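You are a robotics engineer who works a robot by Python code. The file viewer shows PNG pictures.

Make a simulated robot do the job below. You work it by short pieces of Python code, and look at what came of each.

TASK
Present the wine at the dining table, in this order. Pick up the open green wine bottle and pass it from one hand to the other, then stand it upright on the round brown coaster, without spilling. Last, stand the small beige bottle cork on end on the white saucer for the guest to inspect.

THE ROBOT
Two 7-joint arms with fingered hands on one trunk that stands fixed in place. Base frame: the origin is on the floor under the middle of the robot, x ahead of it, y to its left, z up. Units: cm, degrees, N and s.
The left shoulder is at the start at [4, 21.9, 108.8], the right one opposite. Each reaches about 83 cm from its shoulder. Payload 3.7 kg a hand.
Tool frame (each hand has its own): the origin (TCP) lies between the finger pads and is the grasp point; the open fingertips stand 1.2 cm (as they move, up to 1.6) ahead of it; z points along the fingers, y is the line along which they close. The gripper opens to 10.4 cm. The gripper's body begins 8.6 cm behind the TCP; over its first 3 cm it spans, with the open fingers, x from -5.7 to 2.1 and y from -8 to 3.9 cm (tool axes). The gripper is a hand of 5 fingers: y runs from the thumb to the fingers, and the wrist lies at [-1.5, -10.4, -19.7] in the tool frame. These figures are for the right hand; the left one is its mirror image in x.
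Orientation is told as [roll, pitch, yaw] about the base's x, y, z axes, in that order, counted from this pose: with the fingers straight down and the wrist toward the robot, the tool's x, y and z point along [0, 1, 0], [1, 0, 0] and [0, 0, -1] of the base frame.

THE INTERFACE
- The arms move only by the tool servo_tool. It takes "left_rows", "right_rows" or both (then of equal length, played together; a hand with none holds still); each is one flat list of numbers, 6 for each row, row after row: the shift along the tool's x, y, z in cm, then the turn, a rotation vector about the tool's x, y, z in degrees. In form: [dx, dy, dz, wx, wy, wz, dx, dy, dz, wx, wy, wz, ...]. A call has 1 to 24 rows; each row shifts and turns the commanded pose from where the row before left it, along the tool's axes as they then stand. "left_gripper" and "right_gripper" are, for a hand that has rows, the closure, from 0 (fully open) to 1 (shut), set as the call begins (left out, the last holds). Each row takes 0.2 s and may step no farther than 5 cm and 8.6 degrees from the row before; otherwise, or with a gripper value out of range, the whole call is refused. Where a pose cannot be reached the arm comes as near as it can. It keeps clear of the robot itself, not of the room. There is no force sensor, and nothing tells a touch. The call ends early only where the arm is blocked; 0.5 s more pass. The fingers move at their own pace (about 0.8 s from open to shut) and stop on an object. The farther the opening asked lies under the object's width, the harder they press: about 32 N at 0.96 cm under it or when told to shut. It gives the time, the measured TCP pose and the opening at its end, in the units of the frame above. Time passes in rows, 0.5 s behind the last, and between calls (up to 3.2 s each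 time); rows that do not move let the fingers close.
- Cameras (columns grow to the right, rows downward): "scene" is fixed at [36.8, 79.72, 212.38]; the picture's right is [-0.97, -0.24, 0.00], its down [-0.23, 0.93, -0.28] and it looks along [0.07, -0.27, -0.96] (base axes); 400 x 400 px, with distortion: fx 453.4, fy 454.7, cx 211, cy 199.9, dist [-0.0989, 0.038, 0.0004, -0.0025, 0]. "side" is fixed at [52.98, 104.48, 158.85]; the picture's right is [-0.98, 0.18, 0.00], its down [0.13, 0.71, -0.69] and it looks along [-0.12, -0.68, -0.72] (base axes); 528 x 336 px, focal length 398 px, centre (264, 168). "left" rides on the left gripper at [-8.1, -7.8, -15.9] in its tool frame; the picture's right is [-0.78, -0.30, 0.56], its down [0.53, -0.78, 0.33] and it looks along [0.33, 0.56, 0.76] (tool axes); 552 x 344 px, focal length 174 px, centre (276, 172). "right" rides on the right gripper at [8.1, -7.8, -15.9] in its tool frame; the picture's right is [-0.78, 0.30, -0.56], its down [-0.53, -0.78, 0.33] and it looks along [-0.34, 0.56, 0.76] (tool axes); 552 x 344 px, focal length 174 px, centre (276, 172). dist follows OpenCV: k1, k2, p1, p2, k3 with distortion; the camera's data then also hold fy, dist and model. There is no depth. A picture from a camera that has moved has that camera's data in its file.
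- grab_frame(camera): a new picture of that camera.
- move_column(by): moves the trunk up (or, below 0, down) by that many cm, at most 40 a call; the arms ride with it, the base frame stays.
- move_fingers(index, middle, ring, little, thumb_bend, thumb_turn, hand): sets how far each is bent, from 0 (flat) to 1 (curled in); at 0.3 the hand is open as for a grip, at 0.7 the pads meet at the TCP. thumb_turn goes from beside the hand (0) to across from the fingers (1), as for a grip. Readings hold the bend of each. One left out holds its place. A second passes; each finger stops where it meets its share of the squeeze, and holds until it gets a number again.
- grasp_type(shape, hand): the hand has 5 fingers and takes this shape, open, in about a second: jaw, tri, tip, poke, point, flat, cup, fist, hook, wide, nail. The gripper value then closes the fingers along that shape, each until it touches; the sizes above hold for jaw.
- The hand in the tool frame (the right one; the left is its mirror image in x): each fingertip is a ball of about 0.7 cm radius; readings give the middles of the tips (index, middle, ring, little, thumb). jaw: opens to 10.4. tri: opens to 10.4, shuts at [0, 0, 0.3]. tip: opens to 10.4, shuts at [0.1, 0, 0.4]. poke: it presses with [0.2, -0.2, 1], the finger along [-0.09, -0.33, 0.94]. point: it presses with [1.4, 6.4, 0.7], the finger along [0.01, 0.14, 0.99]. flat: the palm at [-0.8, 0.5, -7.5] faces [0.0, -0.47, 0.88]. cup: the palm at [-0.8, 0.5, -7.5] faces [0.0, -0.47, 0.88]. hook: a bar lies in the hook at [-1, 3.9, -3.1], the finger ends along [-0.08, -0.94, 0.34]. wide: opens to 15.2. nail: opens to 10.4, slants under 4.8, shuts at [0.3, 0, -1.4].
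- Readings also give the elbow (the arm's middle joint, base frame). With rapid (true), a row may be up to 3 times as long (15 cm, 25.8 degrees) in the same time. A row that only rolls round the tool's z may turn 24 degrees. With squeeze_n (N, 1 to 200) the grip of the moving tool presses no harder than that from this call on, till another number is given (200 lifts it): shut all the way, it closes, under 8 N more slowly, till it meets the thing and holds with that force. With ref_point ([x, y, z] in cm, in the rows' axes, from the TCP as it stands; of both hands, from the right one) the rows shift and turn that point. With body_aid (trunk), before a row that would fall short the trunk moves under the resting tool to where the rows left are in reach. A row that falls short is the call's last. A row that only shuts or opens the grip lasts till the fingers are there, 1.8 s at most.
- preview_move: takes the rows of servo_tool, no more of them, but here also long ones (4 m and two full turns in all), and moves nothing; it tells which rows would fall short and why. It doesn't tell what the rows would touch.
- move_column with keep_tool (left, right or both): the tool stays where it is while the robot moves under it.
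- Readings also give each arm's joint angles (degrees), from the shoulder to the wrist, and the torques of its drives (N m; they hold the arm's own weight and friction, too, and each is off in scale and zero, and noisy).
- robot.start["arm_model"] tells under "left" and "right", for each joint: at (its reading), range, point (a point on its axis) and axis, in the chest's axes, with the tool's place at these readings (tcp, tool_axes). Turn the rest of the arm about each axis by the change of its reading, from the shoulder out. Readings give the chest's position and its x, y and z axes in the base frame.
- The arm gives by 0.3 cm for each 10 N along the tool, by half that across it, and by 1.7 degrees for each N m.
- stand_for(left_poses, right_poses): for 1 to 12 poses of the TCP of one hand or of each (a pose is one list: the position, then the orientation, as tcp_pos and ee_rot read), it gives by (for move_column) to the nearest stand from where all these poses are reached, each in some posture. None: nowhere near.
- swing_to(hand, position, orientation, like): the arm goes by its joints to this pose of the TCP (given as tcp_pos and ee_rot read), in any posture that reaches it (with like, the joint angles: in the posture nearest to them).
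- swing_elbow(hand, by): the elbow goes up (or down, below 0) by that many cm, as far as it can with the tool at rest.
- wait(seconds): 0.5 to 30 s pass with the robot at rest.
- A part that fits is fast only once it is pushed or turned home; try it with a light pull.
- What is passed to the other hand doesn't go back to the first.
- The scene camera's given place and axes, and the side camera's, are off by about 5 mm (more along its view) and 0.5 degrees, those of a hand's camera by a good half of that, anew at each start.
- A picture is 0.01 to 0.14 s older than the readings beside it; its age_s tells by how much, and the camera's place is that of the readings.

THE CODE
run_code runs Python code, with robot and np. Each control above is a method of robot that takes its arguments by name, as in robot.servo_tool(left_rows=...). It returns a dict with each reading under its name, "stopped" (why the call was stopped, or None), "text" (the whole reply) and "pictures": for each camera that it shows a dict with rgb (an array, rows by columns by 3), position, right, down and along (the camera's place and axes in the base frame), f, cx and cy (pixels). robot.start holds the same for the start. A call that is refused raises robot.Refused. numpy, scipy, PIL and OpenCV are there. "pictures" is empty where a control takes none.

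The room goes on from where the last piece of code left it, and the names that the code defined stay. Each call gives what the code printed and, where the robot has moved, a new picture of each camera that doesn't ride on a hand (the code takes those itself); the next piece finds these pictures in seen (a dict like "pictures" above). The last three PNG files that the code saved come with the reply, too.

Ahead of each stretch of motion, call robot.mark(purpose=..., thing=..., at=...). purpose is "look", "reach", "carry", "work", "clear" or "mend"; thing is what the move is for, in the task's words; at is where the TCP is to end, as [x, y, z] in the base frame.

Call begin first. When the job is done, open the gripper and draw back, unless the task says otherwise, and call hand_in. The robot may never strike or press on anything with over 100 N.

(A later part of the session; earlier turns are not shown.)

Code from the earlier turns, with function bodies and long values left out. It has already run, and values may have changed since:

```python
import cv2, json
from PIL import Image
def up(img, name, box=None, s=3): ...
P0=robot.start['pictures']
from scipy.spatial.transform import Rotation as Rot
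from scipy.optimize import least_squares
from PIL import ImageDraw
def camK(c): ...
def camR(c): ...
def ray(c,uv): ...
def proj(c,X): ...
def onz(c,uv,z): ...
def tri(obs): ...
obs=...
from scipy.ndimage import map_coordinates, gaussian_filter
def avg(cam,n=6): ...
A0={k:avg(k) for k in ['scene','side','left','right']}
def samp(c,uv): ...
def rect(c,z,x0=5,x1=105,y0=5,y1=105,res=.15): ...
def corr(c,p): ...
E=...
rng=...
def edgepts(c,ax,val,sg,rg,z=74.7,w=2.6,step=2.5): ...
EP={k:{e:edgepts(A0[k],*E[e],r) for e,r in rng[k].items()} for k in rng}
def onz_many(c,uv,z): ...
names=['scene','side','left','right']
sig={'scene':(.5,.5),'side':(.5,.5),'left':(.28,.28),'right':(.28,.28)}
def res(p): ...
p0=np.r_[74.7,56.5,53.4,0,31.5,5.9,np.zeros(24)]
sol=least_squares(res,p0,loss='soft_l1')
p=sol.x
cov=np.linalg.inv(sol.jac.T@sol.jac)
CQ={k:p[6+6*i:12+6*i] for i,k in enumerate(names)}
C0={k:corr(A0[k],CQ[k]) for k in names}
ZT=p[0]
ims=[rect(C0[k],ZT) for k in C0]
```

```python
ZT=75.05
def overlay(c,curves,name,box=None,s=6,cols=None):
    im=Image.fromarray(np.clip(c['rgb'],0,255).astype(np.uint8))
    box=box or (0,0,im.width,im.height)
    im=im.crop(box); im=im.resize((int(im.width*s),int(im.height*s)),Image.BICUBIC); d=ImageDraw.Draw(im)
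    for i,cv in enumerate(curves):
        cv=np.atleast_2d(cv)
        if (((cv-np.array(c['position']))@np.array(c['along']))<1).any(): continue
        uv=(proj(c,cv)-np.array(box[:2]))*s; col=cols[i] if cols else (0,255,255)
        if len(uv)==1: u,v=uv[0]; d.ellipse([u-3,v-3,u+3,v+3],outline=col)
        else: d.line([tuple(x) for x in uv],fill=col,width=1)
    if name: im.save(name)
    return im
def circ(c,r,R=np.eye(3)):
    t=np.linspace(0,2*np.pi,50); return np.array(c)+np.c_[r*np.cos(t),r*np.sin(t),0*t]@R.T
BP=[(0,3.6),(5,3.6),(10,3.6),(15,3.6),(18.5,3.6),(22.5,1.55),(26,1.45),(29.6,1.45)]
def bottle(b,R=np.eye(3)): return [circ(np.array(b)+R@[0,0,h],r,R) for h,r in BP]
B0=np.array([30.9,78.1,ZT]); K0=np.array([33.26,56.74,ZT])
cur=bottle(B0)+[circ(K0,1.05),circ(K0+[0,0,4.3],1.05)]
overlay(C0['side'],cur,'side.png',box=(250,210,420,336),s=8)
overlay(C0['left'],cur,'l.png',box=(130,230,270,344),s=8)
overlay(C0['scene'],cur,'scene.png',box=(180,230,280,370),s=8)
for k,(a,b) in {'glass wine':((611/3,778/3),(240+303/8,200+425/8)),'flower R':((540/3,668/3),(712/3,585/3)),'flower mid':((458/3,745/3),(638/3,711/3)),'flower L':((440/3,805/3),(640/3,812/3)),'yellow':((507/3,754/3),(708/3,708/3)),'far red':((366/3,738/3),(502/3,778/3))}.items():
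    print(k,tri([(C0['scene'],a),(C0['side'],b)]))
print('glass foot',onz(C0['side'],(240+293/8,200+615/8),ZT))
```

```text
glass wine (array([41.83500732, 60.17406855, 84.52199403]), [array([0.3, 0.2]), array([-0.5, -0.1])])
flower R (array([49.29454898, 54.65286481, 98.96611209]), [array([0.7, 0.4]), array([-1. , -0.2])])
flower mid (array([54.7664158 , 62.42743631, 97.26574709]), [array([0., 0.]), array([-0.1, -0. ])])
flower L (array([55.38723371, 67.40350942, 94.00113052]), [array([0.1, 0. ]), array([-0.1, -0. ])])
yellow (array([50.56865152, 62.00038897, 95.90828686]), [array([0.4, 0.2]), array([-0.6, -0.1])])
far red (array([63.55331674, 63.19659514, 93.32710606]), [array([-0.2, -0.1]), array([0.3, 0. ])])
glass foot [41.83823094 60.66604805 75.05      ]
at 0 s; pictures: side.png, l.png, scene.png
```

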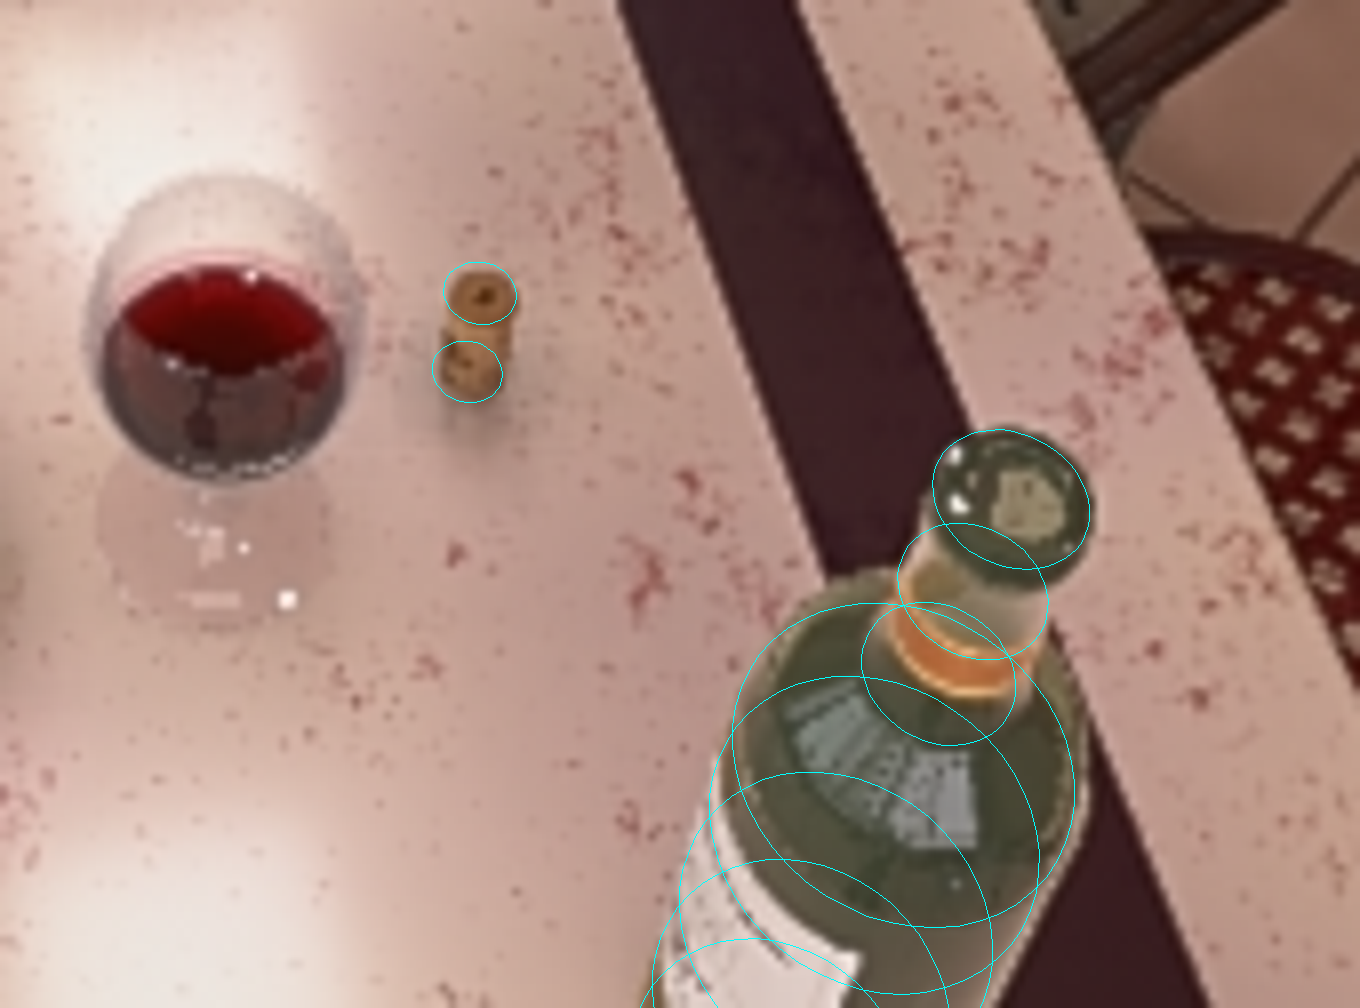

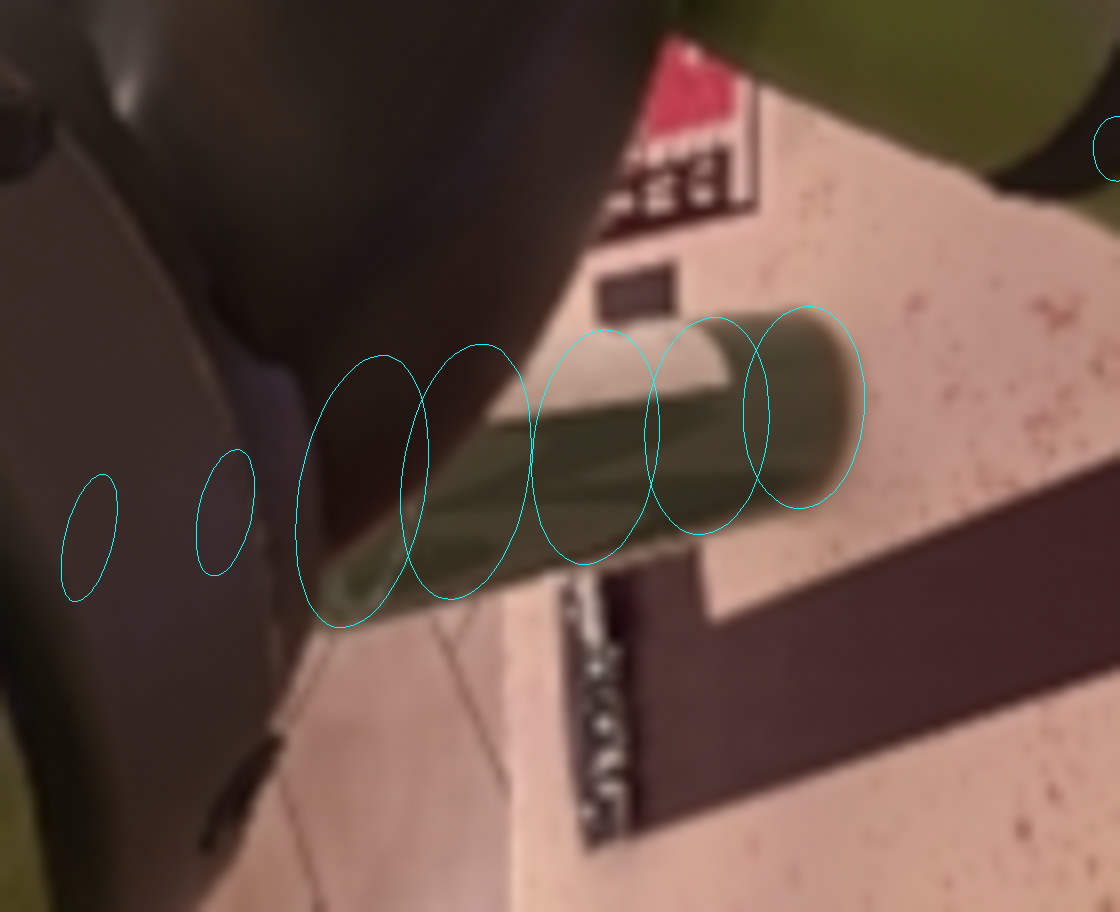

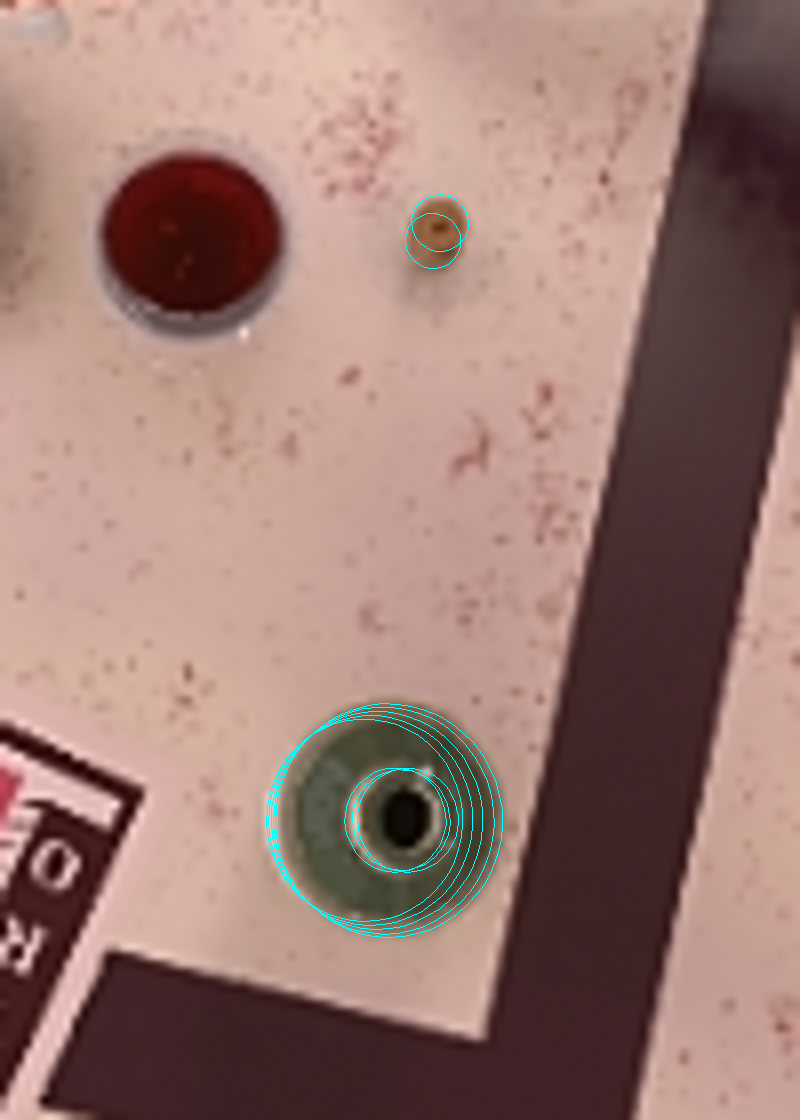

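```python
AM=robot.start['arm_model']
R0=np.array([[0,1,0],[1,0,0],[0,0,-1.]]).T
def R_from(rpy): return Rot.from_euler('xyz',rpy,degrees=True).as_matrix()@R0
def rpy_of(R): return Rot.from_matrix(R@R0.T).as_euler('xyz',degrees=True)
CH=np.array(robot.start['chest position']); CA=np.array(robot.start['chest axes']).T
def fk(h,q,ch=None):
    ch=CH if ch is None else ch
    m=AM[h]; R=CA.copy(); t=np.array(ch,float); pts=[];axs=[]
    for i in range(7):
        pi=np.array(m['point'][i]); ai=np.array(m['axis'][i]); ai=ai/np.linalg.norm(ai)
        pts.append(R@pi+t); axs.append(R@ai)
        Ri=Rot.from_rotvec(ai*np.radians(q[i]-m['at'][i])).as_matrix()
        t=t+R@(pi-Ri@pi); R=R@Ri
    T=np.array(m['tool_axes']).T; U,_,Vt=np.linalg.svd(T)
    return R@np.array(m['tcp'])+t, R@U@Vt, np.array(pts), np.array(axs)
def ikstep(h,q,p,R,ch=None,it=30,W=None):
    q=np.array(q,float); lim=np.array(AM[h]['range'])
    for _ in range(it):
        pp,RR,pts,axs=fk(h,q,ch)
        e=np.r_[(p-pp)/30,Rot.from_matrix(R@RR.T).as_rotvec()]
        if np.linalg.norm(e)<1e-4: break
        J=np.vstack([np.cross(axs,pp-pts).T/30,axs.T])
        dq=J.T@np.linalg.solve(J@J.T+1e-3*np.eye(6),e)
        dq=np.degrees(dq); dq*=min(1,10/np.abs(dq).max())
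        q=np.clip(q+dq,lim[:,0],lim[:,1])
    return q,np.linalg.norm(e[:3])*30,np.degrees(np.linalg.norm(e[3:]))
Z=np.array([0,0,1.])
def side_R(h,az,phi=90):
    # approach azimuth az, tool z tilted phi from straight down; closing axis level, index side up
    a=np.array([np.cos(np.radians(az)),np.sin(np.radians(az)),0]); z=a*np.sin(np.radians(phi))-Z*np.cos(np.radians(phi))
    y=np.cross(Z,a) if h=='left' else np.cross(a,Z)
    return np.c_[np.cross(y,z),y,z]
def family(h,p,R,ch=None,n=40,seed=0):
    rs=np.random.RandomState(seed); lim=np.array(AM[h]['range']); out=[]
    for i in range(n):
        q,ep,er=ikstep(h,lim[:,0]+rs.rand(7)*(lim[:,1]-lim[:,0]),p,R,ch,it=80)
        if ep<.1 and er<.3: out.append((q,fk(h,q,ch)[2]))
    return out
np.set_printoptions(precision=2,suppress=True,linewidth=160)
for h in ['left','right']:
    print(fk(h,robot.start[h+'_joint angles'])[:2])
pts=fk('left',AM['left']['at'])[2]; print(np.linalg.norm(pts[3]-pts[1]),np.linalg.norm(pts[5]-pts[3]))
print('chair')
print(tri([(C0['scene'],(1165/3,1110/3)),(C0['side'],(1584/3,1000/3))]))
for nm,uv in {'rest R front':(945/3,708/3),'rest R back':(1195/3,708/3)}.items(): print(nm,[onz(C0['scene'],uv,z) for z in (50,65,80)])
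for nm,uv in {'wrap':(1405/3,515/3),'back top':(1560/3,480/3)}.items(): print(nm,[onz(C0['side'],uv,z) for z in (50,65,80,90)])
for az in (15,30,45):
    print('az',az)
    for q,pts in sorted(family('left',B0+[0,0,9],side_R('left',az,85),n=14),key=lambda x:x[1][3][2]): print(q.round(0),pts[3],pts[5])
```

```text
(array([ 29.79,  35.12, 106.96]), array([[-0.,  1.,  0.],
       [ 1.,  0.,  0.],
       [ 0.,  0., -1.]]))
(array([ 42.22,   4.93, 102.27]), array([[-0.,  1., -0.],
       [ 1.,  0., -0.],
       [-0., -0., -1.]]))
31.783501815419914 29.344104582107814
chair
(array([-28.09,  76.34,  47.65]), [array([-2.3, -3.9]), array([6., 3.])])
rest R front [array([ 5.64, 36.96, 50.  ]), array([ 8.49, 40.88, 65.  ]), array([11.34, 44.8 , 80.  ])]
rest R back [array([-25.18,  29.56,  50.  ]), array([-19.48,  34.17,  65.  ]), array([-13.78,  38.77,  80.  ])]
wrap [array([-40.98,  17.72,  50.  ]), array([-28.01,  29.7 ,  65.  ]), array([-15.03,  41.69,  80.  ]), array([-6.38, 49.68, 90.  ])]
back top [array([-63.95,  15.51,  50.  ]), array([-47.81,  27.79,  65.  ]), array([-31.66,  40.08,  80.  ]), array([-20.9 ,  48.28,  90.  ])]
az 15
[  27.   18.   93.   82. -131.   47. -169.] [17.35 33.75 82.35] [14.49 62.89 84.26]
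[-16.  29.  57.  82.  34. -11.  83.] [-2.4  38.95 82.6 ] [14.5  62.88 84.27]
[  30.   18.   96.   82. -132.   49. -172.] [18.61 33.86 83.08] [14.49 62.89 84.26]
[ 156.  146. -130.   82.  -11.   -9.  138.] [-5.17 41.12 85.07] [14.5  62.88 84.26]
[-25.  35.  50.  82. 164.   9. -36.] [-5.43 41.37 85.37] [14.49 62.89 84.28]
[ -34.   42.   43.   82.  -48.  -15. -172.] [-7.47 43.98 88.87] [14.49 62.89 84.26]
[ 49.  23. 112.  82.  36. -62.  -9.] [24.9  35.9  89.21] [14.49 62.89 84.28]
[ -40.   47.   39.   82.  -55.  -21. -156.] [-8.24 45.96 91.87] [14.49 62.89 84.26]
[ 87.  47. 141.  82.   2. -77. -52.] [ 24.55  46.03 106.08] [14.49 62.89 84.27]
[ 99.  58. 147.  82.  -9. -76. -66.] [ 20.2   49.25 109.62] [14.42 62.93 84.31]
[  31.   96.  -97.   82.  -39.  -60. -104.] [  3.11  53.66 109.69] [14.49 62.89 84.27]
[  -4.   97.  -67.   82.  -36.  -62. -100.] [  4.92  53.63 110.42] [14.49 62.89 84.27]
az 30
[ -2.  20.  59.  87. -16. -20. 115.] [ 3.94 34.44 79.45] [19.   59.16 84.26]
[ -8.  23.  55.  87. 154.  22. -48.] [ 1.4  36.01 80.29] [18.99 59.16 84.27]
[  30.   11.   89.   87. -144.   28. -159.] [19.48 29.9  82.07] [18.99 59.16 84.26]
[  36.   11.   94.   87. -141.   32. -169.] [22.03 29.98 83.75] [18.99 59.16 84.26]
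[ -35.   48.   32.   87.  -39.  -43. -171.] [-6.44 46.12 90.92] [18.99 59.16 84.26]
[ 56.  16. 112.  87.  39. -46. -15.] [28.38 32.19 91.03] [18.99 59.16 84.28]
[ -39.   52.   30.   87.  -38.  -47. -165.] [-6.47 47.63 93.2 ] [18.99 59.16 84.26]
[ 78.  29. 132.  87.  29. -61. -42.] [ 30.27  38.39 101.66] [18.99 59.16 84.28]
[  31.   94.  -90.   87.  -18.  -68. -121.] [  3.91  53.69 108.84] [18.98 59.16 84.27]
[   0.   95.  -62.   87.  -17.  -69. -118.] [  4.96  53.67 109.45] [18.98 59.16 84.27]
[ 97.  47. 147.  87.  14. -70. -69.] [ 24.94  45.81 109.71] [18.97 59.17 84.28]
az 45
[  8.  16.  57.  87. 128.  30. -41.] [ 9.18 32.13 79.01] [24.29 56.72 84.28]
[  3.  19.  52.  87. -52. -35. 146.] [ 6.59 33.85 79.32] [24.3  56.72 84.26]
[ 38.   6.  88.  87.  10. -11.  39.] [23.3 27.4 84. ] [24.3  56.72 84.27]
[  40.    6.   90.   87. -161.   12. -152.] [24.14 27.38 84.68] [24.29 56.72 84.26]
[ -28.   54.   20.   87.  -32.  -67. -171.] [-2.69 47.98 91.76] [24.3  56.72 84.26]
[ 59.  10. 110.  87.  51. -25. -28.] [30.31 29.16 92.35] [24.29 56.72 84.28]
[ 60.  10. 110.  87.  51. -26. -28.] [30.34 29.19 92.41] [24.3  56.72 84.28]
[   5.   89.  -54.   87.   -4.  -80. -133.] [  5.36  53.59 106.47] [24.29 56.72 84.26]
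[  34.   89.  -84.   87.   -4.  -80. -133.] [  5.6   53.59 106.67] [24.29 56.72 84.26]
[ 95.  37. 147.  87.  39. -60. -75.] [ 28.73  41.88 109.19] [24.29 56.72 84.27]
at 0 s; pictures: none, as the robot has not moved
```

```python
from scipy.interpolate import CubicSpline, PchipInterpolator
from scipy.spatial.transform import Slerp
S=dict(robot.start)
def pose(h,s=None):
    s=s or S; return np.array(s[h+'_tcp_pos'],float),R_from(s[h+'_ee_rot'])
def rows_of(start,path):
    p,R=start; out=[]
    for p2,R2 in path:
        out+=list(R.T@(p2-p))+list(np.degrees(Rot.from_matrix(R.T@R2).as_rotvec())); p,R=p2,R2
    return [float(round(x,4)) for x in out]
def stepmax(rows):
    r=np.array(rows).reshape(-1,6); return np.linalg.norm(r[:,:3],axis=1).max().round(2),np.linalg.norm(r[:,3:],axis=1).max().round(2)
def ease(n,a=.25,b=.25):
    t=np.linspace(0,1,2001); v=np.minimum(1,np.minimum((t+1e-3)/max(a,1e-6),(1-t+1e-3)/max(b,1e-6))); s=np.cumsum(v); s=(s-s[0])/(s[-1]-s[0])
    return np.interp(np.arange(1,n+1)/n,t,s)
def bez(P,u):
    P=[np.array(x,float) for x in P]
    while len(P)>1: P=[(1-u)*a+u*b for a,b in zip(P[:-1],P[1:])]
    return P[0]
def slerp(Ra,Rb,u): return Ra@Rot.from_rotvec(Rot.from_matrix(Ra.T@Rb).as_rotvec()*np.clip(u,0,1)).as_matrix()
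def hand_spheres(h,w=10.4):
    o=w/2+.7; L=[]
    for x,dz in ((.6,.4),(-1.1,.5),(-2.8,.1),(-4.3,-1.8)):
        L+=[(x,o,dz,.8),(x,o*.75+1.9,-2.8+dz/2,1.),(x,o*.4+2.6,-5.7,1.1),(x,2.3,-8.3,1.6)]
    L+=[(0,-o,.3,.8),(0,-o*.8-1.2,-2.5,1.),(0,-o*.5-2.8,-5,1.3),(0,-5,-8.3,2.1),(-.5,-.7,-10.5,2.9),(-3,-.7,-10.5,2.9),(-1.5,-3.5,-12,3.8),(-1.5,-6.2,-14.1,4.1),(-1.5,-10.4,-19.7,5.5),(8.1,-7.8,-15.9,2.6),(5,-8,-17,1.5)]
    L=np.array(L); 
    if h=='left': L[:,0]*=-1
    return L
def arm_spheres(h,p,R,pts,w=10.4):
    L=hand_spheres(h,w); out=[np.c_[L[:,:3]@R.T+p,L[:,3]]]
    if pts is not None:
        for a,b,r in ((pts[5],pts[3],5.),(pts[3],pts[1],5.8)):
            u=np.linspace(0,1,14)[1:,None]; out.append(np.c_[a+(b-a)*u,np.full(len(u),r)])
    return np.vstack(out)
def dcyl(Sx,c,r,z0,z1):
    dr=np.linalg.norm(Sx[:,:2]-np.array(c[:2]),axis=1)-r; dz=np.maximum(z0-Sx[:,2],Sx[:,2]-z1)
    return (np.where((dr>0)&(dz>0),np.hypot(dr,dz),np.maximum(dr,dz))-Sx[:,3]).min()
def dbot(Sx,b): return min(dcyl(Sx,b,3.7,b[2],b[2]+21),dcyl(Sx,b,2.8,b[2],b[2]+22.7),dcyl(Sx,b,1.55,b[2],b[2]+29.8))
def clear(Sx,b=None):
    d={}
    dx=np.maximum(11.3-Sx[:,0],0);dy=np.maximum(8.4-Sx[:,1],0)
    d['table']=(np.sqrt(dx**2+dy**2+np.maximum(Sx[:,2]-ZT,0)**2)-Sx[:,3]).min()
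    d['glass']=dcyl(Sx,(41.85,60.4),4,ZT,93)
    d['flow']=min(dcyl(Sx,(55.5,61),10,85,101),dcyl(Sx,(49.3,54.7),4.5,90,103),dcyl(Sx,(54,60),4.5,ZT,90))
    d['cork']=dcyl(Sx,K0,1.1,ZT,79.5)
    if b is not None: d['bottle']=dbot(Sx,b)
    return {k:round(float(v),1) for k,v in d.items()}
def sim(h,path,q=None,b=None,w=10.4,ch=None,every=2):
    q=np.array(S[h+'_joint angles'] if q is None else q,float); ch=np.array(S['chest position']) if ch is None else ch
    for i,(p,R) in enumerate(path):
        q,ep,er=ikstep(h,q,p,R,ch); pts=fk(h,q,ch)[2]
        if i%every==0 or i==len(path)-1: print(i,p.round(1),q.round(0),'el',pts[3].round(0),'wr',pts[5].round(0),round(ep,1),clear(arm_spheres(h,p,R,pts,w),b))
    return q
B0=np.array([30.85,78.1,ZT]); AZ=20; RG=side_R('left',AZ,89); aG=RG[:,2]
HL=9.0; DEP=1.0
pG=B0+[0,0,HL]+aG*DEP; pPre=pG-aG*7.5
p0,Rs=pose('left')
n=22; U=ease(n,.15,.2)
path1=[(bez([p0,p0+[-2,16,-1],pPre-aG*5+[0,-3,6],pPre],u),slerp(Rs,RG,u)) for u in U]
r1=rows_of((p0,Rs),path1); print(stepmax(r1))
qa=sim('left',path1,b=B0)
print(robot.preview_move(left_rows=r1)['text'])
```

```text
(np.float64(3.08), np.float64(7.24))
0 [ 29.7  35.7 106.8] [ 51. 120. -19. 134. 110. -67.  32.] el [ -7.  50. 120.] wr [ 19.  37. 126.] 0.0 {'table': 28.6, 'glass': 22.4, 'flow': 15.7, 'cork': 31.4, 'bottle': 36.0}
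2 [ 29.2  39.  106.4] [ 64. 126. -36. 134. 108. -61.  30.] el [-11.  48. 118.] wr [ 16.  41. 125.] 0.0 {'table': 28.6, 'glass': 19.7, 'flow': 14.0, 'cork': 29.4, 'bottle': 31.9}
4 [ 28.2  44.5 104.9] [ 76. 135. -56. 133. 106. -49.  26.] el [-16.  46. 115.] wr [ 12.  46. 121.] 0.0 {'table': 27.4, 'glass': 15.6, 'flow': 12.3, 'cork': 26.2, 'bottle': 25.0}
6 [ 27.   50.  102.7] [ 85. 141. -73. 130. 104. -38.  23.] el [-19.  43. 111.] wr [  9.  50. 116.] 0.0 {'table': 24.7, 'glass': 12.6, 'flow': 12.1, 'cork': 23.4, 'bottle': 18.3}
8 [ 25.7  55.4 100. ] [ 93. 145. -87. 125. 104. -28.  20.] el [-21.  42. 108.] wr [  6.  54. 110.] 0.0 {'table': 21.6, 'glass': 11.0, 'flow': 14.2, 'cork': 20.5, 'bottle': 12.6}
10 [24.6 60.5 97. ] [102. 147. -99. 118. 105. -19.  18.] el [-21.  41. 103.] wr [  4.  57. 104.] 0.0 {'table': 18.5, 'glass': 11.5, 'flow': 16.8, 'cork': 17.3, 'bottle': 7.7}
12 [23.7 65.2 93.7] [ 110.  147. -108.  111.  111.  -11.   13.] el [-20.  41.  99.] wr [ 4. 59. 98.] 0.9 {'table': 15.5, 'glass': 14.0, 'flow': 20.0, 'cork': 15.0, 'bottle': 4.5}
14 [23.3 69.3 90.5] [ 120.  147. -116.  103.  117.   -4.    9.] el [-18.  41.  95.] wr [ 4. 60. 93.] 1.7 {'table': 12.8, 'glass': 14.4, 'flow': 21.8, 'cork': 13.7, 'bottle': 2.8}
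16 [23.4 72.7 87.6] [ 130.  147. -122.   97.  118.    3.   11.] el [-15.  41.  91.] wr [ 6. 61. 89.] 2.7 {'table': 8.6, 'glass': 14.0, 'flow': 21.0, 'cork': 13.5, 'bottle': 3.0}
18 [24.1 74.9 85.3] [ 134.  147. -130.   93.  115.   15.   23.] el [-14.  40.  90.] wr [ 8. 60. 85.] 0.2 {'table': 4.6, 'glass': 13.5, 'flow': 20.0, 'cork': 13.7, 'bottle': 3.8}
20 [24.7 75.8 84.3] [ 137.  146. -133.   91.  119.   21.   22.] el [-12.  41.  89.] wr [10. 59. 83.] 0.0 {'table': 2.8, 'glass': 13.1, 'flow': 19.3, 'cork': 13.9, 'bottle': 3.9}
21 [24.7 75.9 84.2] [ 138.  146. -133.   91.  120.   21.   22.] el [-12.  41.  89.] wr [10. 59. 83.] 0.0 {'table': 2.6, 'glass': 13.1, 'flow': 19.2, 'cork': 13.9, 'bottle': 3.9}
left hand would fall short: row 15, 16, 17 (row 15: joint 2, 5 at its end (1 is at the shoulder); short by 0.8 cm and 3.0 degrees; another posture of the arm reaches the last pose; with body_aid the robot looks for a place from which the rows are in reach)
left fingertips at the last pose, as now bent (base frame): [[23.1, 81.3, 85.0], [23.1, 81.5, 83.3], [22.7, 81.4, 81.6], [21.0, 80.5, 80.1], [27.0, 70.3, 84.4]]
at 0 s; pictures: scene, side
```

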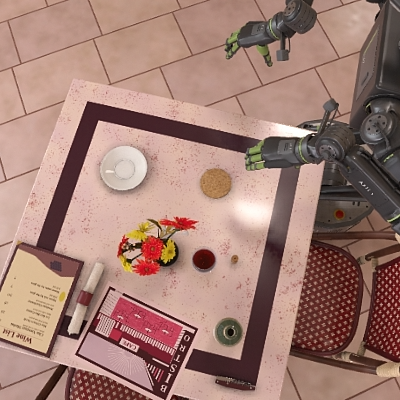

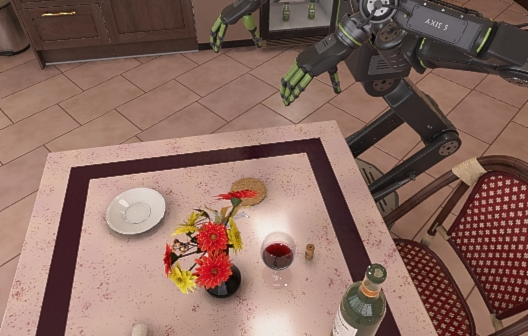

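```python
def swivel_family(h,p,R,ch=None,angs=range(-180,180,20),show=True,b=None):
    ch=CH if ch is None else ch
    lim=np.array(AM[h]['range']); sh=fk(h,AM[h]['at'],ch)[2][1]
    wr=p+R@np.array([1.5 if h=='left' else -1.5,-10.4,-19.7]); d=wr-sh; L=np.linalg.norm(d); d/=L
    l1,l2=31.78,29.34; a=(l1*l1-l2*l2+L*L)/(2*L); rr=np.sqrt(max(l1*l1-a*a,0))
    upv=Z-d*d[2]; upv/=np.linalg.norm(upv); out=np.cross(upv,d)*(1 if h=='left' else -1)
    res_=[]
    for an in angs:
        el=sh+a*d+rr*(np.cos(np.radians(an))*upv+np.sin(np.radians(an))*out)
        def f(q):
            pp,RR,pts,_=fk(h,q,ch); return np.r_[pp-p,30*Rot.from_matrix(R@RR.T).as_rotvec(),.3*(pts[3]-el)]
        got=[]
        for q0 in ([30,50,-40,80,30,-50,0],[30,50,-40,80,-100,-50,-100],[30,50,-40,80,-30,50,0],[30,50,-40,80,120,50,60]):
            s=least_squares(f,q0,bounds=(lim[:,0],lim[:,1]),max_nfev=40)
            if s.cost<.1 and not any(np.abs(s.x-g).max()<3 for g in got): got.append(s.x)
        if show and got: print(an,'el',el.round(0),[g.round(0).astype(int).tolist() for g in got],clear(arm_spheres(h,p,R,fk(h,got[0],ch)[2],4),b))
        res_.append((an,got))
    print('wrist',wr.round(1),'L',round(L,1))
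    return res_
CO=np.array([44.3,34.4,75.6]); SA=np.array([73.9,36.75,75.85])
A=range(0,181,30)
print('pick'); swivel_family('left',pG,RG,angs=A)
print('handover'); swivel_family('left',np.array([40,28,92.]),side_R('left',-50),angs=A)
print('cork'); swivel_family('left',K0+[0,0,3.3],side_R('left',10,45),angs=A)
print('saucer'); swivel_family('left',SA+[0,0,3.3],side_R('left',15,45),angs=range(-60,181,30),b=CO);
```

```text
pick
0 el [ 14.  52. 110.] [[-66, 108, -21, 81, 163, 73, 92], [-66, 108, -21, 81, -17, -73, -88]] {'table': 2.3, 'glass': 12.9, 'flow': 16.3, 'cork': 11.0}
30 el [  5.  54. 108.] [[7, 93, -71, 80, 149, 65, 74], [7, 93, -71, 80, -32, -65, -106]] {'table': 2.3, 'glass': 12.9, 'flow': 16.3, 'cork': 11.0}
60 el [ -3.  52. 103.] [[-60, 73, 20, 80, 136, 53, 56], [-60, 73, 20, 80, -45, -53, -124]] {'table': 2.3, 'glass': 12.9, 'flow': 16.3, 'cork': 11.0}
90 el [-6. 49. 95.] [[-43, 56, 28, 80, 126, 38, 38], [-43, 56, 28, 80, -54, -38, -142]] {'table': 2.3, 'glass': 12.9, 'flow': 16.3, 'cork': 11.0}
120 el [-6. 43. 87.] [[-28, 40, 40, 80, 124, 21, 14], [-28, 40, 40, 80, -56, -21, -166]] {'table': 2.3, 'glass': 12.9, 'flow': 16.3, 'cork': 11.0}
150 el [-0. 38. 82.] [[-12, 28, 54, 80, 164, 8, -48]] {'table': 2.3, 'glass': 12.9, 'flow': 16.3, 'cork': 11.0}
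180 el [ 8. 34. 80.] [[6, 19, 71, 80, 55, -19, 36], [6, 19, 71, 80, -125, 19, -144]] {'table': 0.4, 'glass': 12.9, 'flow': 16.3, 'cork': 11.0}
wrist [16.8 61.9 82.9] L 49.3
handover
0 el [ 26.  43. 118.] [[-62, 140, -19, 134, 122, 102, 71], [-62, 140, -19, 134, -58, -102, -109]] {'table': 10.0, 'glass': 19.5, 'flow': 16.7, 'cork': 19.3}
30 el [ 15.  51. 116.] [[-49, 115, -15, 134, 112, 77, 59], [-49, 115, -15, 134, -68, -77, -121]] {'table': 10.0, 'glass': 19.5, 'flow': 16.7, 'cork': 19.3}
60 el [  3.  54. 108.] [[62, 94, -111, 134, -73, -50, -132], [62, 94, -111, 134, 107, 50, 48]] {'table': 10.0, 'glass': 19.5, 'flow': 16.7, 'cork': 19.3}
90 el [-5. 50. 98.] [[-49, 62, 15, 134, 110, 23, 33], [-49, 62, 15, 134, -70, -23, -147]] {'table': 10.0, 'glass': 19.5, 'flow': 16.7, 'cork': 19.3}
120 el [-9. 42. 88.] [[-37, 37, 20, 134, 43, -9, 88]] {'table': 9.6, 'glass': 19.5, 'flow': 16.7, 'cork': 19.3}
150 el [-7. 30. 80.] [[-25, 13, 29, 134, 73, -34, 47], [-25, 13, 29, 134, -107, 34, -133]] {'table': 6.5, 'glass': 19.5, 'flow': 16.7, 'cork': 19.3}
180 el [ 0. 18. 77.] [[-9, -9, 43, 134, 71, -62, 35], [-9, -9, 43, 134, -109, 62, -145]] {'table': 3.1, 'glass': 19.5, 'flow': 16.7, 'cork': 19.3}
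wrist [19.4 36.4 90.5] L 27.9
cork
0 el [ 22.  46. 120.] [[-51, 133, -30, 124, 3, -64, -121]] {'table': 0.4, 'glass': 3.6, 'flow': 12.9, 'cork': 0.8}
30 el [ 10.  52. 118.] [[-26, 112, -36, 124, 4, -65, -151]] {'table': 0.4, 'glass': 3.6, 'flow': 12.9, 'cork': 0.8}
90 el [-7. 50. 99.] [[-55, 60, 31, 124, 2, -68, 150]] {'table': 0.4, 'glass': 3.6, 'flow': 12.9, 'cork': 0.8}
120 el [-9. 42. 88.] [[-36, 38, 32, 124, 0, -69, 121]] {'table': 0.4, 'glass': 3.6, 'flow': 12.9, 'cork': 0.8}
150 el [-4. 32. 80.] [[-19, 17, 40, 124, -2, -69, 91]] {'table': 0.4, 'glass': 3.6, 'flow': 12.9, 'cork': 0.8}
180 el [ 5. 23. 77.] [[0, 0, 53, 124, -3, -68, 62]] {'table': 0.4, 'glass': 3.6, 'flow': 12.9, 'cork': 0.8}
wrist [20.3 43.9 91.2] L 32.4
saucer
-60 el [ 35.  18. 102.] [[78, -10, 108, 25, -164, -45, 142]] {'table': 1.2, 'glass': 27.3, 'flow': 14.5, 'cork': 34.7, 'bottle': 5.8}
30 el [ 35.  25. 104.] [[84, 7, -147, 25, -101, 59, -18]] {'table': 1.2, 'glass': 27.3, 'flow': 14.5, 'cork': 33.7, 'bottle': 2.2}
60 el [ 35.  26. 102.] [[80, 11, -120, 25, -126, 64, -21]] {'table': 1.2, 'glass': 26.6, 'flow': 14.5, 'cork': 31.8, 'bottle': 1.0}
90 el [ 34.  27. 100.] [[74, 13, -90, 25, 28, -69, 154], [74, 13, -90, 25, -152, 69, -26]] {'table': 1.2, 'glass': 25.8, 'flow': 14.5, 'cork': 30.2, 'bottle': 0.3}
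120 el [34. 26. 98.] [[68, 11, -59, 25, 1, -70, 147], [71, 12, -76, 24, -164, 69, -29], [65, 8, -40, 24, 164, 69, -38]] {'table': 1.2, 'glass': 26.1, 'flow': 14.5, 'cork': 29.6, 'bottle': 0.7}
150 el [33. 25. 96.] [[64, 7, -29, 25, -26, -69, 140], [64, 7, -29, 25, 154, 69, -40]] {'table': 1.2, 'glass': 27.3, 'flow': 14.5, 'cork': 30.1, 'bottle': 1.8}
180 el [33. 22. 96.] [[62, 1, 0, 25, -53, -65, 134], [62, 1, 0, 25, 127, 65, -46]] {'table': 1.2, 'glass': 27.3, 'flow': 14.5, 'cork': 31.7, 'bottle': 3.2}
wrist [62.1 22.8 92. ] L 60.4
at 0 s; pictures: none, as the robot has not moved
```

```python
def plane(c,a,b):
    o,u=ray(c,a); _,v=ray(c,b); n=np.cross(u,v); return o,n/np.linalg.norm(n)
o,n=plane(C0['scene'],(945/3,708/3),(1170/3,708/3))
for uv in [(1160,668),(1260,595),(1360,522),(1405,515),(1480,478)]:
    o2,v=ray(C0['side'],np.array(uv)/3); t=((o-o2)@n)/(v@n); print(uv,o2+t*v, proj(C0['scene'],o2+t*v)*3)
up(A0['scene']['rgb'],'scene.png',box=(290,200,400,400),s=6)
up(A0['side']['rgb'],'side.png',box=(360,130,528,336),s=6)
```

```text
(1160, 668) [-0.57 35.96 52.25] [[1000.39  708.04]]
(1260, 595) [-8.35 36.6  63.9 ] [[1093.71  708.05]]
(1360, 522) [-15.24  37.17  74.23] [[1188.09  707.98]]
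(1405, 515) [-22.45  34.84  71.43] [[1244.24  707.9 ]]
(1480, 478) [-30.39  33.48  73.96] [[1326.68  707.75]]
at 0 s; pictures: scene.png, side.png
```

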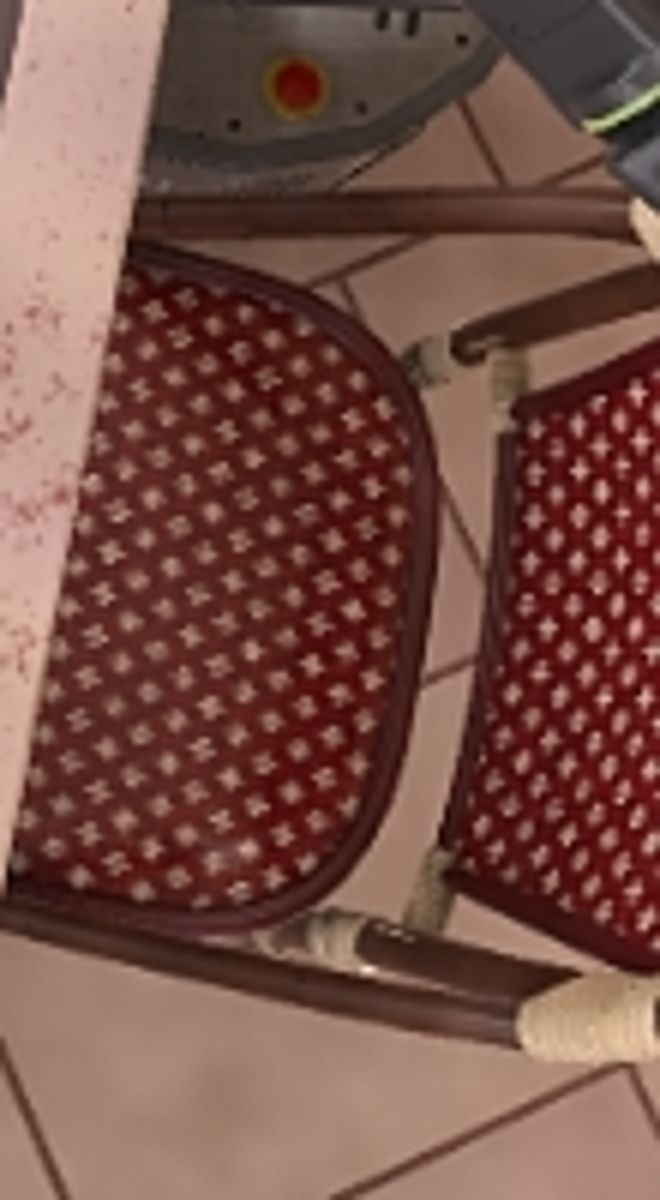

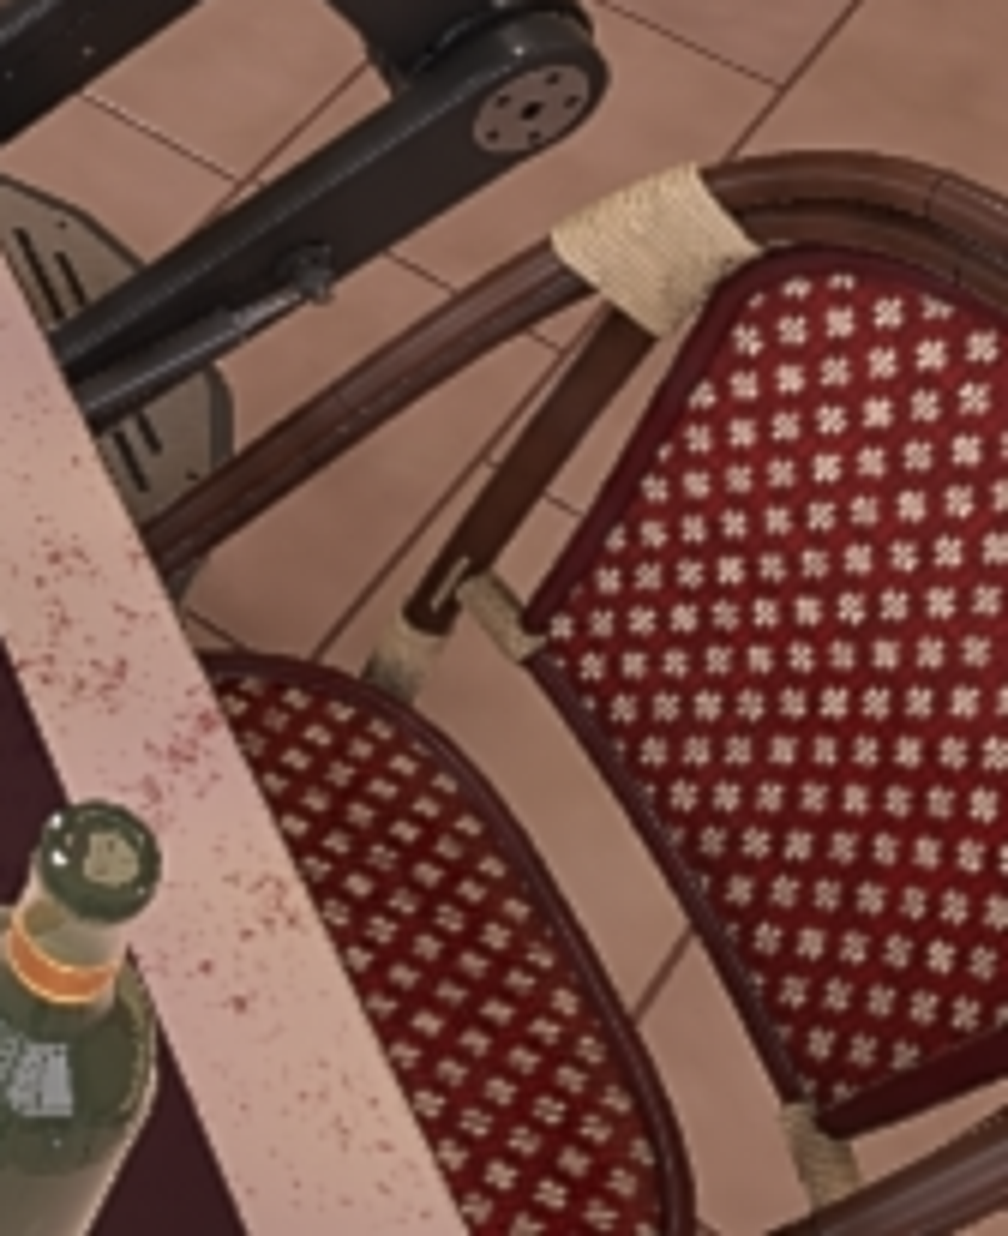

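```python
def ikstep(h,q,p,R,ch=None,it=30):
    q=np.array(q,float); lim=np.array(AM[h]['range'])
    for _ in range(it):
        pp,RR,pts,axs=fk(h,q,ch)
        e=np.r_[(p-pp)/30,Rot.from_matrix(R@RR.T).as_rotvec()]
        if np.linalg.norm(e)<1e-4: break
        J=np.vstack([np.cross(axs,pp-pts).T/30,axs.T])
        for k in range(3):
            dq=np.degrees(J.T@np.linalg.solve(J@J.T+1e-3*np.eye(6),e))
            bad=((q<=lim[:,0]+1e-6)&(dq<0))|((q>=lim[:,1]-1e-6)&(dq>0))
            if not bad.any(): break
            J[:,bad]=0
        dq*=min(1,4/np.abs(dq).max())
        q=np.clip(q+dq,lim[:,0],lim[:,1])
    return q,np.linalg.norm(e[:3])*30,np.degrees(np.linalg.norm(e[3:]))
chair=np.array([[-.6,36,52],[-8.4,36.6,64],[-15.2,37.2,74.2],[-18,39,79],[-21,42,84],[-23,47,87],[-25,55,88],[-24,65,88],[-22,74,86],[-18,80,80]])
chair=np.vstack([a+(b-a)*np.linspace(0,1,5)[:,None] for a,b in zip(chair[:-1],chair[1:])])
_clear=clear
def clear(Sx,b=None):
    d=_clear(Sx,b); d['chair']=round(float((np.linalg.norm(Sx[:,None,:3]-chair[None],axis=2)-Sx[:,3:4]-2).min()),1); return d
pH=np.array([41,29,92.]); AZH=-50
def carry_path(n=24):
    out=[]
    for u in ease(n,.25,.25):
        p=bez([pG,pG+[0,0,14],[28,62,99],[27,42,97],pH],u)
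        out.append((p,side_R('left',AZ+(AZH-AZ)*u,89)))
    return out
fam=swivel_family('left',pG,RG,angs=[75,100,125],show=False)
for an,got in fam:
    g=[x for x in got if x[5]>0][0]; print('swivel',an)
    sim('left',carry_path(),q=g,w=7.3,every=3)
```

```text
wrist [16.8 61.9 82.9] L 49.3
swivel 75
0 [31.8 78.4 84.3] [-52.  64.  24.  81. 130.  45.  47.] el [-5. 51. 99.] wr [17. 62. 83.] 0.0 {'table': 2.6, 'glass': 11.5, 'flow': 15.0, 'cork': 11.2, 'chair': 14.8}
3 [31.7 77.9 87.8] [-62.  62.  37.  85. 127.  38.  48.] el [ -7.  51. 101.] wr [15. 63. 87.] 0.0 {'table': 6.1, 'glass': 11.2, 'flow': 15.0, 'cork': 13.8, 'chair': 14.2}
6 [31.  74.1 93.1] [-66.  52.  54.  95. 120.  21.  45.] el [-12.  48. 100.] wr [12. 62. 92.] 0.0 {'table': 11.4, 'glass': 9.1, 'flow': 14.7, 'cork': 17.2, 'chair': 10.0}
9 [30.  66.5 96.1] [-65.  41.  62. 107. 112.   5.  46.] el [-16.  44.  98.] wr [ 9. 59. 95.] 0.0 {'table': 14.5, 'glass': 8.0, 'flow': 15.0, 'cork': 16.6, 'chair': 6.3}
12 [29.8 56.6 97. ] [-59.  30.  63. 120. 109.  -9.  43.] el [-18.  39.  94.] wr [ 8. 53. 96.] 0.0 {'table': 15.5, 'glass': 5.9, 'flow': 13.0, 'cork': 13.2, 'chair': 3.6}
15 [31.4 45.8 96.1] [-57.  26.  56. 131. 107. -12.  39.] el [-19.  37.  93.] wr [ 9. 47. 95.] 0.0 {'table': 14.5, 'glass': 8.5, 'flow': 10.9, 'cork': 12.1, 'chair': 3.1}
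18 [35.6 35.5 94.1] [-63.  44.  39. 136. 103.   8.  41.] el [-15.  45.  97.] wr [14. 41. 93.] 0.0 {'table': 12.4, 'glass': 14.2, 'flow': 12.7, 'cork': 15.1, 'chair': 6.2}
21 [40.  30.  92.4] [-54.  61.  22. 133. 110.  20.  34.] el [-7. 50. 99.] wr [19. 38. 91.] 0.0 {'table': 10.7, 'glass': 17.7, 'flow': 14.5, 'cork': 17.9, 'chair': 13.4}
23 [41. 29. 92.] [-49.  65.  17. 132. 111.  22.  34.] el [-5. 51. 99.] wr [20. 37. 91.] 0.0 {'table': 10.3, 'glass': 18.2, 'flow': 14.8, 'cork': 18.4, 'chair': 15.0}
swivel 100
0 [31.8 78.4 84.3] [-39.  50.  32.  81. 124.  32.  31.] el [-7. 47. 92.] wr [17. 62. 83.] 0.0 {'table': 2.6, 'glass': 11.5, 'flow': 15.0, 'cork': 11.2, 'chair': 9.9}
3 [31.7 77.9 87.8] [-47.  52.  40.  85. 126.  26.  31.] el [-9. 48. 95.] wr [15. 63. 87.] 0.0 {'table': 6.1, 'glass': 11.2, 'flow': 15.0, 'cork': 13.8, 'chair': 9.4}
6 [31.  74.1 93.1] [-58.  48.  54.  95. 126.  15.  33.] el [-12.  47.  97.] wr [12. 62. 92.] 0.0 {'table': 11.4, 'glass': 9.1, 'flow': 14.7, 'cork': 17.2, 'chair': 7.8}
9 [30.  66.5 96.1] [-62.  40.  62. 107. 123.   3.  33.] el [-16.  44.  97.] wr [ 9. 59. 95.] 0.0 {'table': 14.5, 'glass': 8.0, 'flow': 15.0, 'cork': 16.6, 'chair': 5.7}
12 [29.8 56.6 97. ] [-62.  32.  62. 120. 122.  -6.  32.] el [-19.  40.  96.] wr [ 8. 53. 96.] 0.0 {'table': 15.5, 'glass': 5.9, 'flow': 13.0, 'cork': 13.2, 'chair': 4.5}
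15 [31.4 45.8 96.1] [-61.  29.  55. 131. 119.  -8.  29.] el [-19.  39.  95.] wr [ 9. 47. 95.] 0.0 {'table': 14.5, 'glass': 8.5, 'flow': 10.9, 'cork': 12.1, 'chair': 4.1}
18 [35.6 35.5 94.1] [-59.  41.  38. 136. 116.   4.  27.] el [-15.  44.  95.] wr [14. 41. 93.] 0.0 {'table': 12.4, 'glass': 14.2, 'flow': 12.7, 'cork': 15.1, 'chair': 4.9}
21 [40.  30.  92.4] [-49.  55.  21. 133. 117.  14.  24.] el [-8. 48. 96.] wr [19. 38. 91.] 0.0 {'table': 10.7, 'glass': 17.7, 'flow': 14.5, 'cork': 17.9, 'chair': 10.5}
23 [41. 29. 92.] [-45.  58.  17. 132. 118.  15.  24.] el [-6. 49. 96.] wr [20. 37. 91.] 0.0 {'table': 10.3, 'glass': 18.2, 'flow': 14.8, 'cork': 18.4, 'chair': 12.0}
swivel 125
0 [31.8 78.4 84.3] [-26.  38.  42.  81. 127.  18.   8.] el [-5. 43. 86.] wr [17. 62. 83.] 0.0 {'table': 2.6, 'glass': 11.5, 'flow': 15.0, 'cork': 11.2, 'chair': 8.2}
3 [31.7 77.9 87.8] [-35.  43.  45.  85. 135.  16.   8.] el [-8. 45. 90.] wr [15. 63. 87.] 0.0 {'table': 6.1, 'glass': 11.2, 'flow': 15.0, 'cork': 13.8, 'chair': 7.8}
6 [31.  74.1 93.1] [-51.  45.  55.  95. 142.  10.  10.] el [-12.  45.  94.] wr [12. 62. 92.] 0.0 {'table': 11.4, 'glass': 9.1, 'flow': 14.7, 'cork': 17.2, 'chair': 6.3}
9 [30.  66.5 96.1] [-61.  39.  62. 107. 144.   2.  11.] el [-16.  43.  96.] wr [ 9. 59. 95.] 0.0 {'table': 14.5, 'glass': 8.0, 'flow': 15.0, 'cork': 16.6, 'chair': 5.3}
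12 [29.8 56.6 97. ] [-64.  33.  62. 120. 144.  -4.  11.] el [-19.  41.  97.] wr [ 8. 53. 96.] 0.0 {'table': 15.5, 'glass': 5.9, 'flow': 13.0, 'cork': 13.2, 'chair': 5.2}
15 [31.4 45.8 96.1] [-64.  30.  55. 131. 141.  -5.   8.] el [-19.  39.  96.] wr [ 9. 47. 95.] 0.0 {'table': 14.5, 'glass': 8.5, 'flow': 10.9, 'cork': 12.1, 'chair': 5.0}
18 [35.6 35.5 94.1] [-58.  39.  38. 136. 137.   2.   4.] el [-15.  43.  95.] wr [14. 41. 93.] 0.0 {'table': 12.4, 'glass': 14.2, 'flow': 12.7, 'cork': 15.1, 'chair': 4.4}
21 [40.  30.  92.4] [-45.  49.  22. 133. 136.   8.   3.] el [-9. 46. 93.] wr [19. 38. 91.] 0.0 {'table': 10.7, 'glass': 17.7, 'flow': 14.5, 'cork': 17.9, 'chair': 8.3}
23 [41. 29. 92.] [-41.  51.  18. 132. 136.   9.   3.] el [-7. 47. 93.] wr [20. 37. 91.] 0.0 {'table': 10.3, 'glass': 18.2, 'flow': 14.8, 'cork': 18.4, 'chair': 9.5}
at 0 s; pictures: none, as the robot has not moved
```

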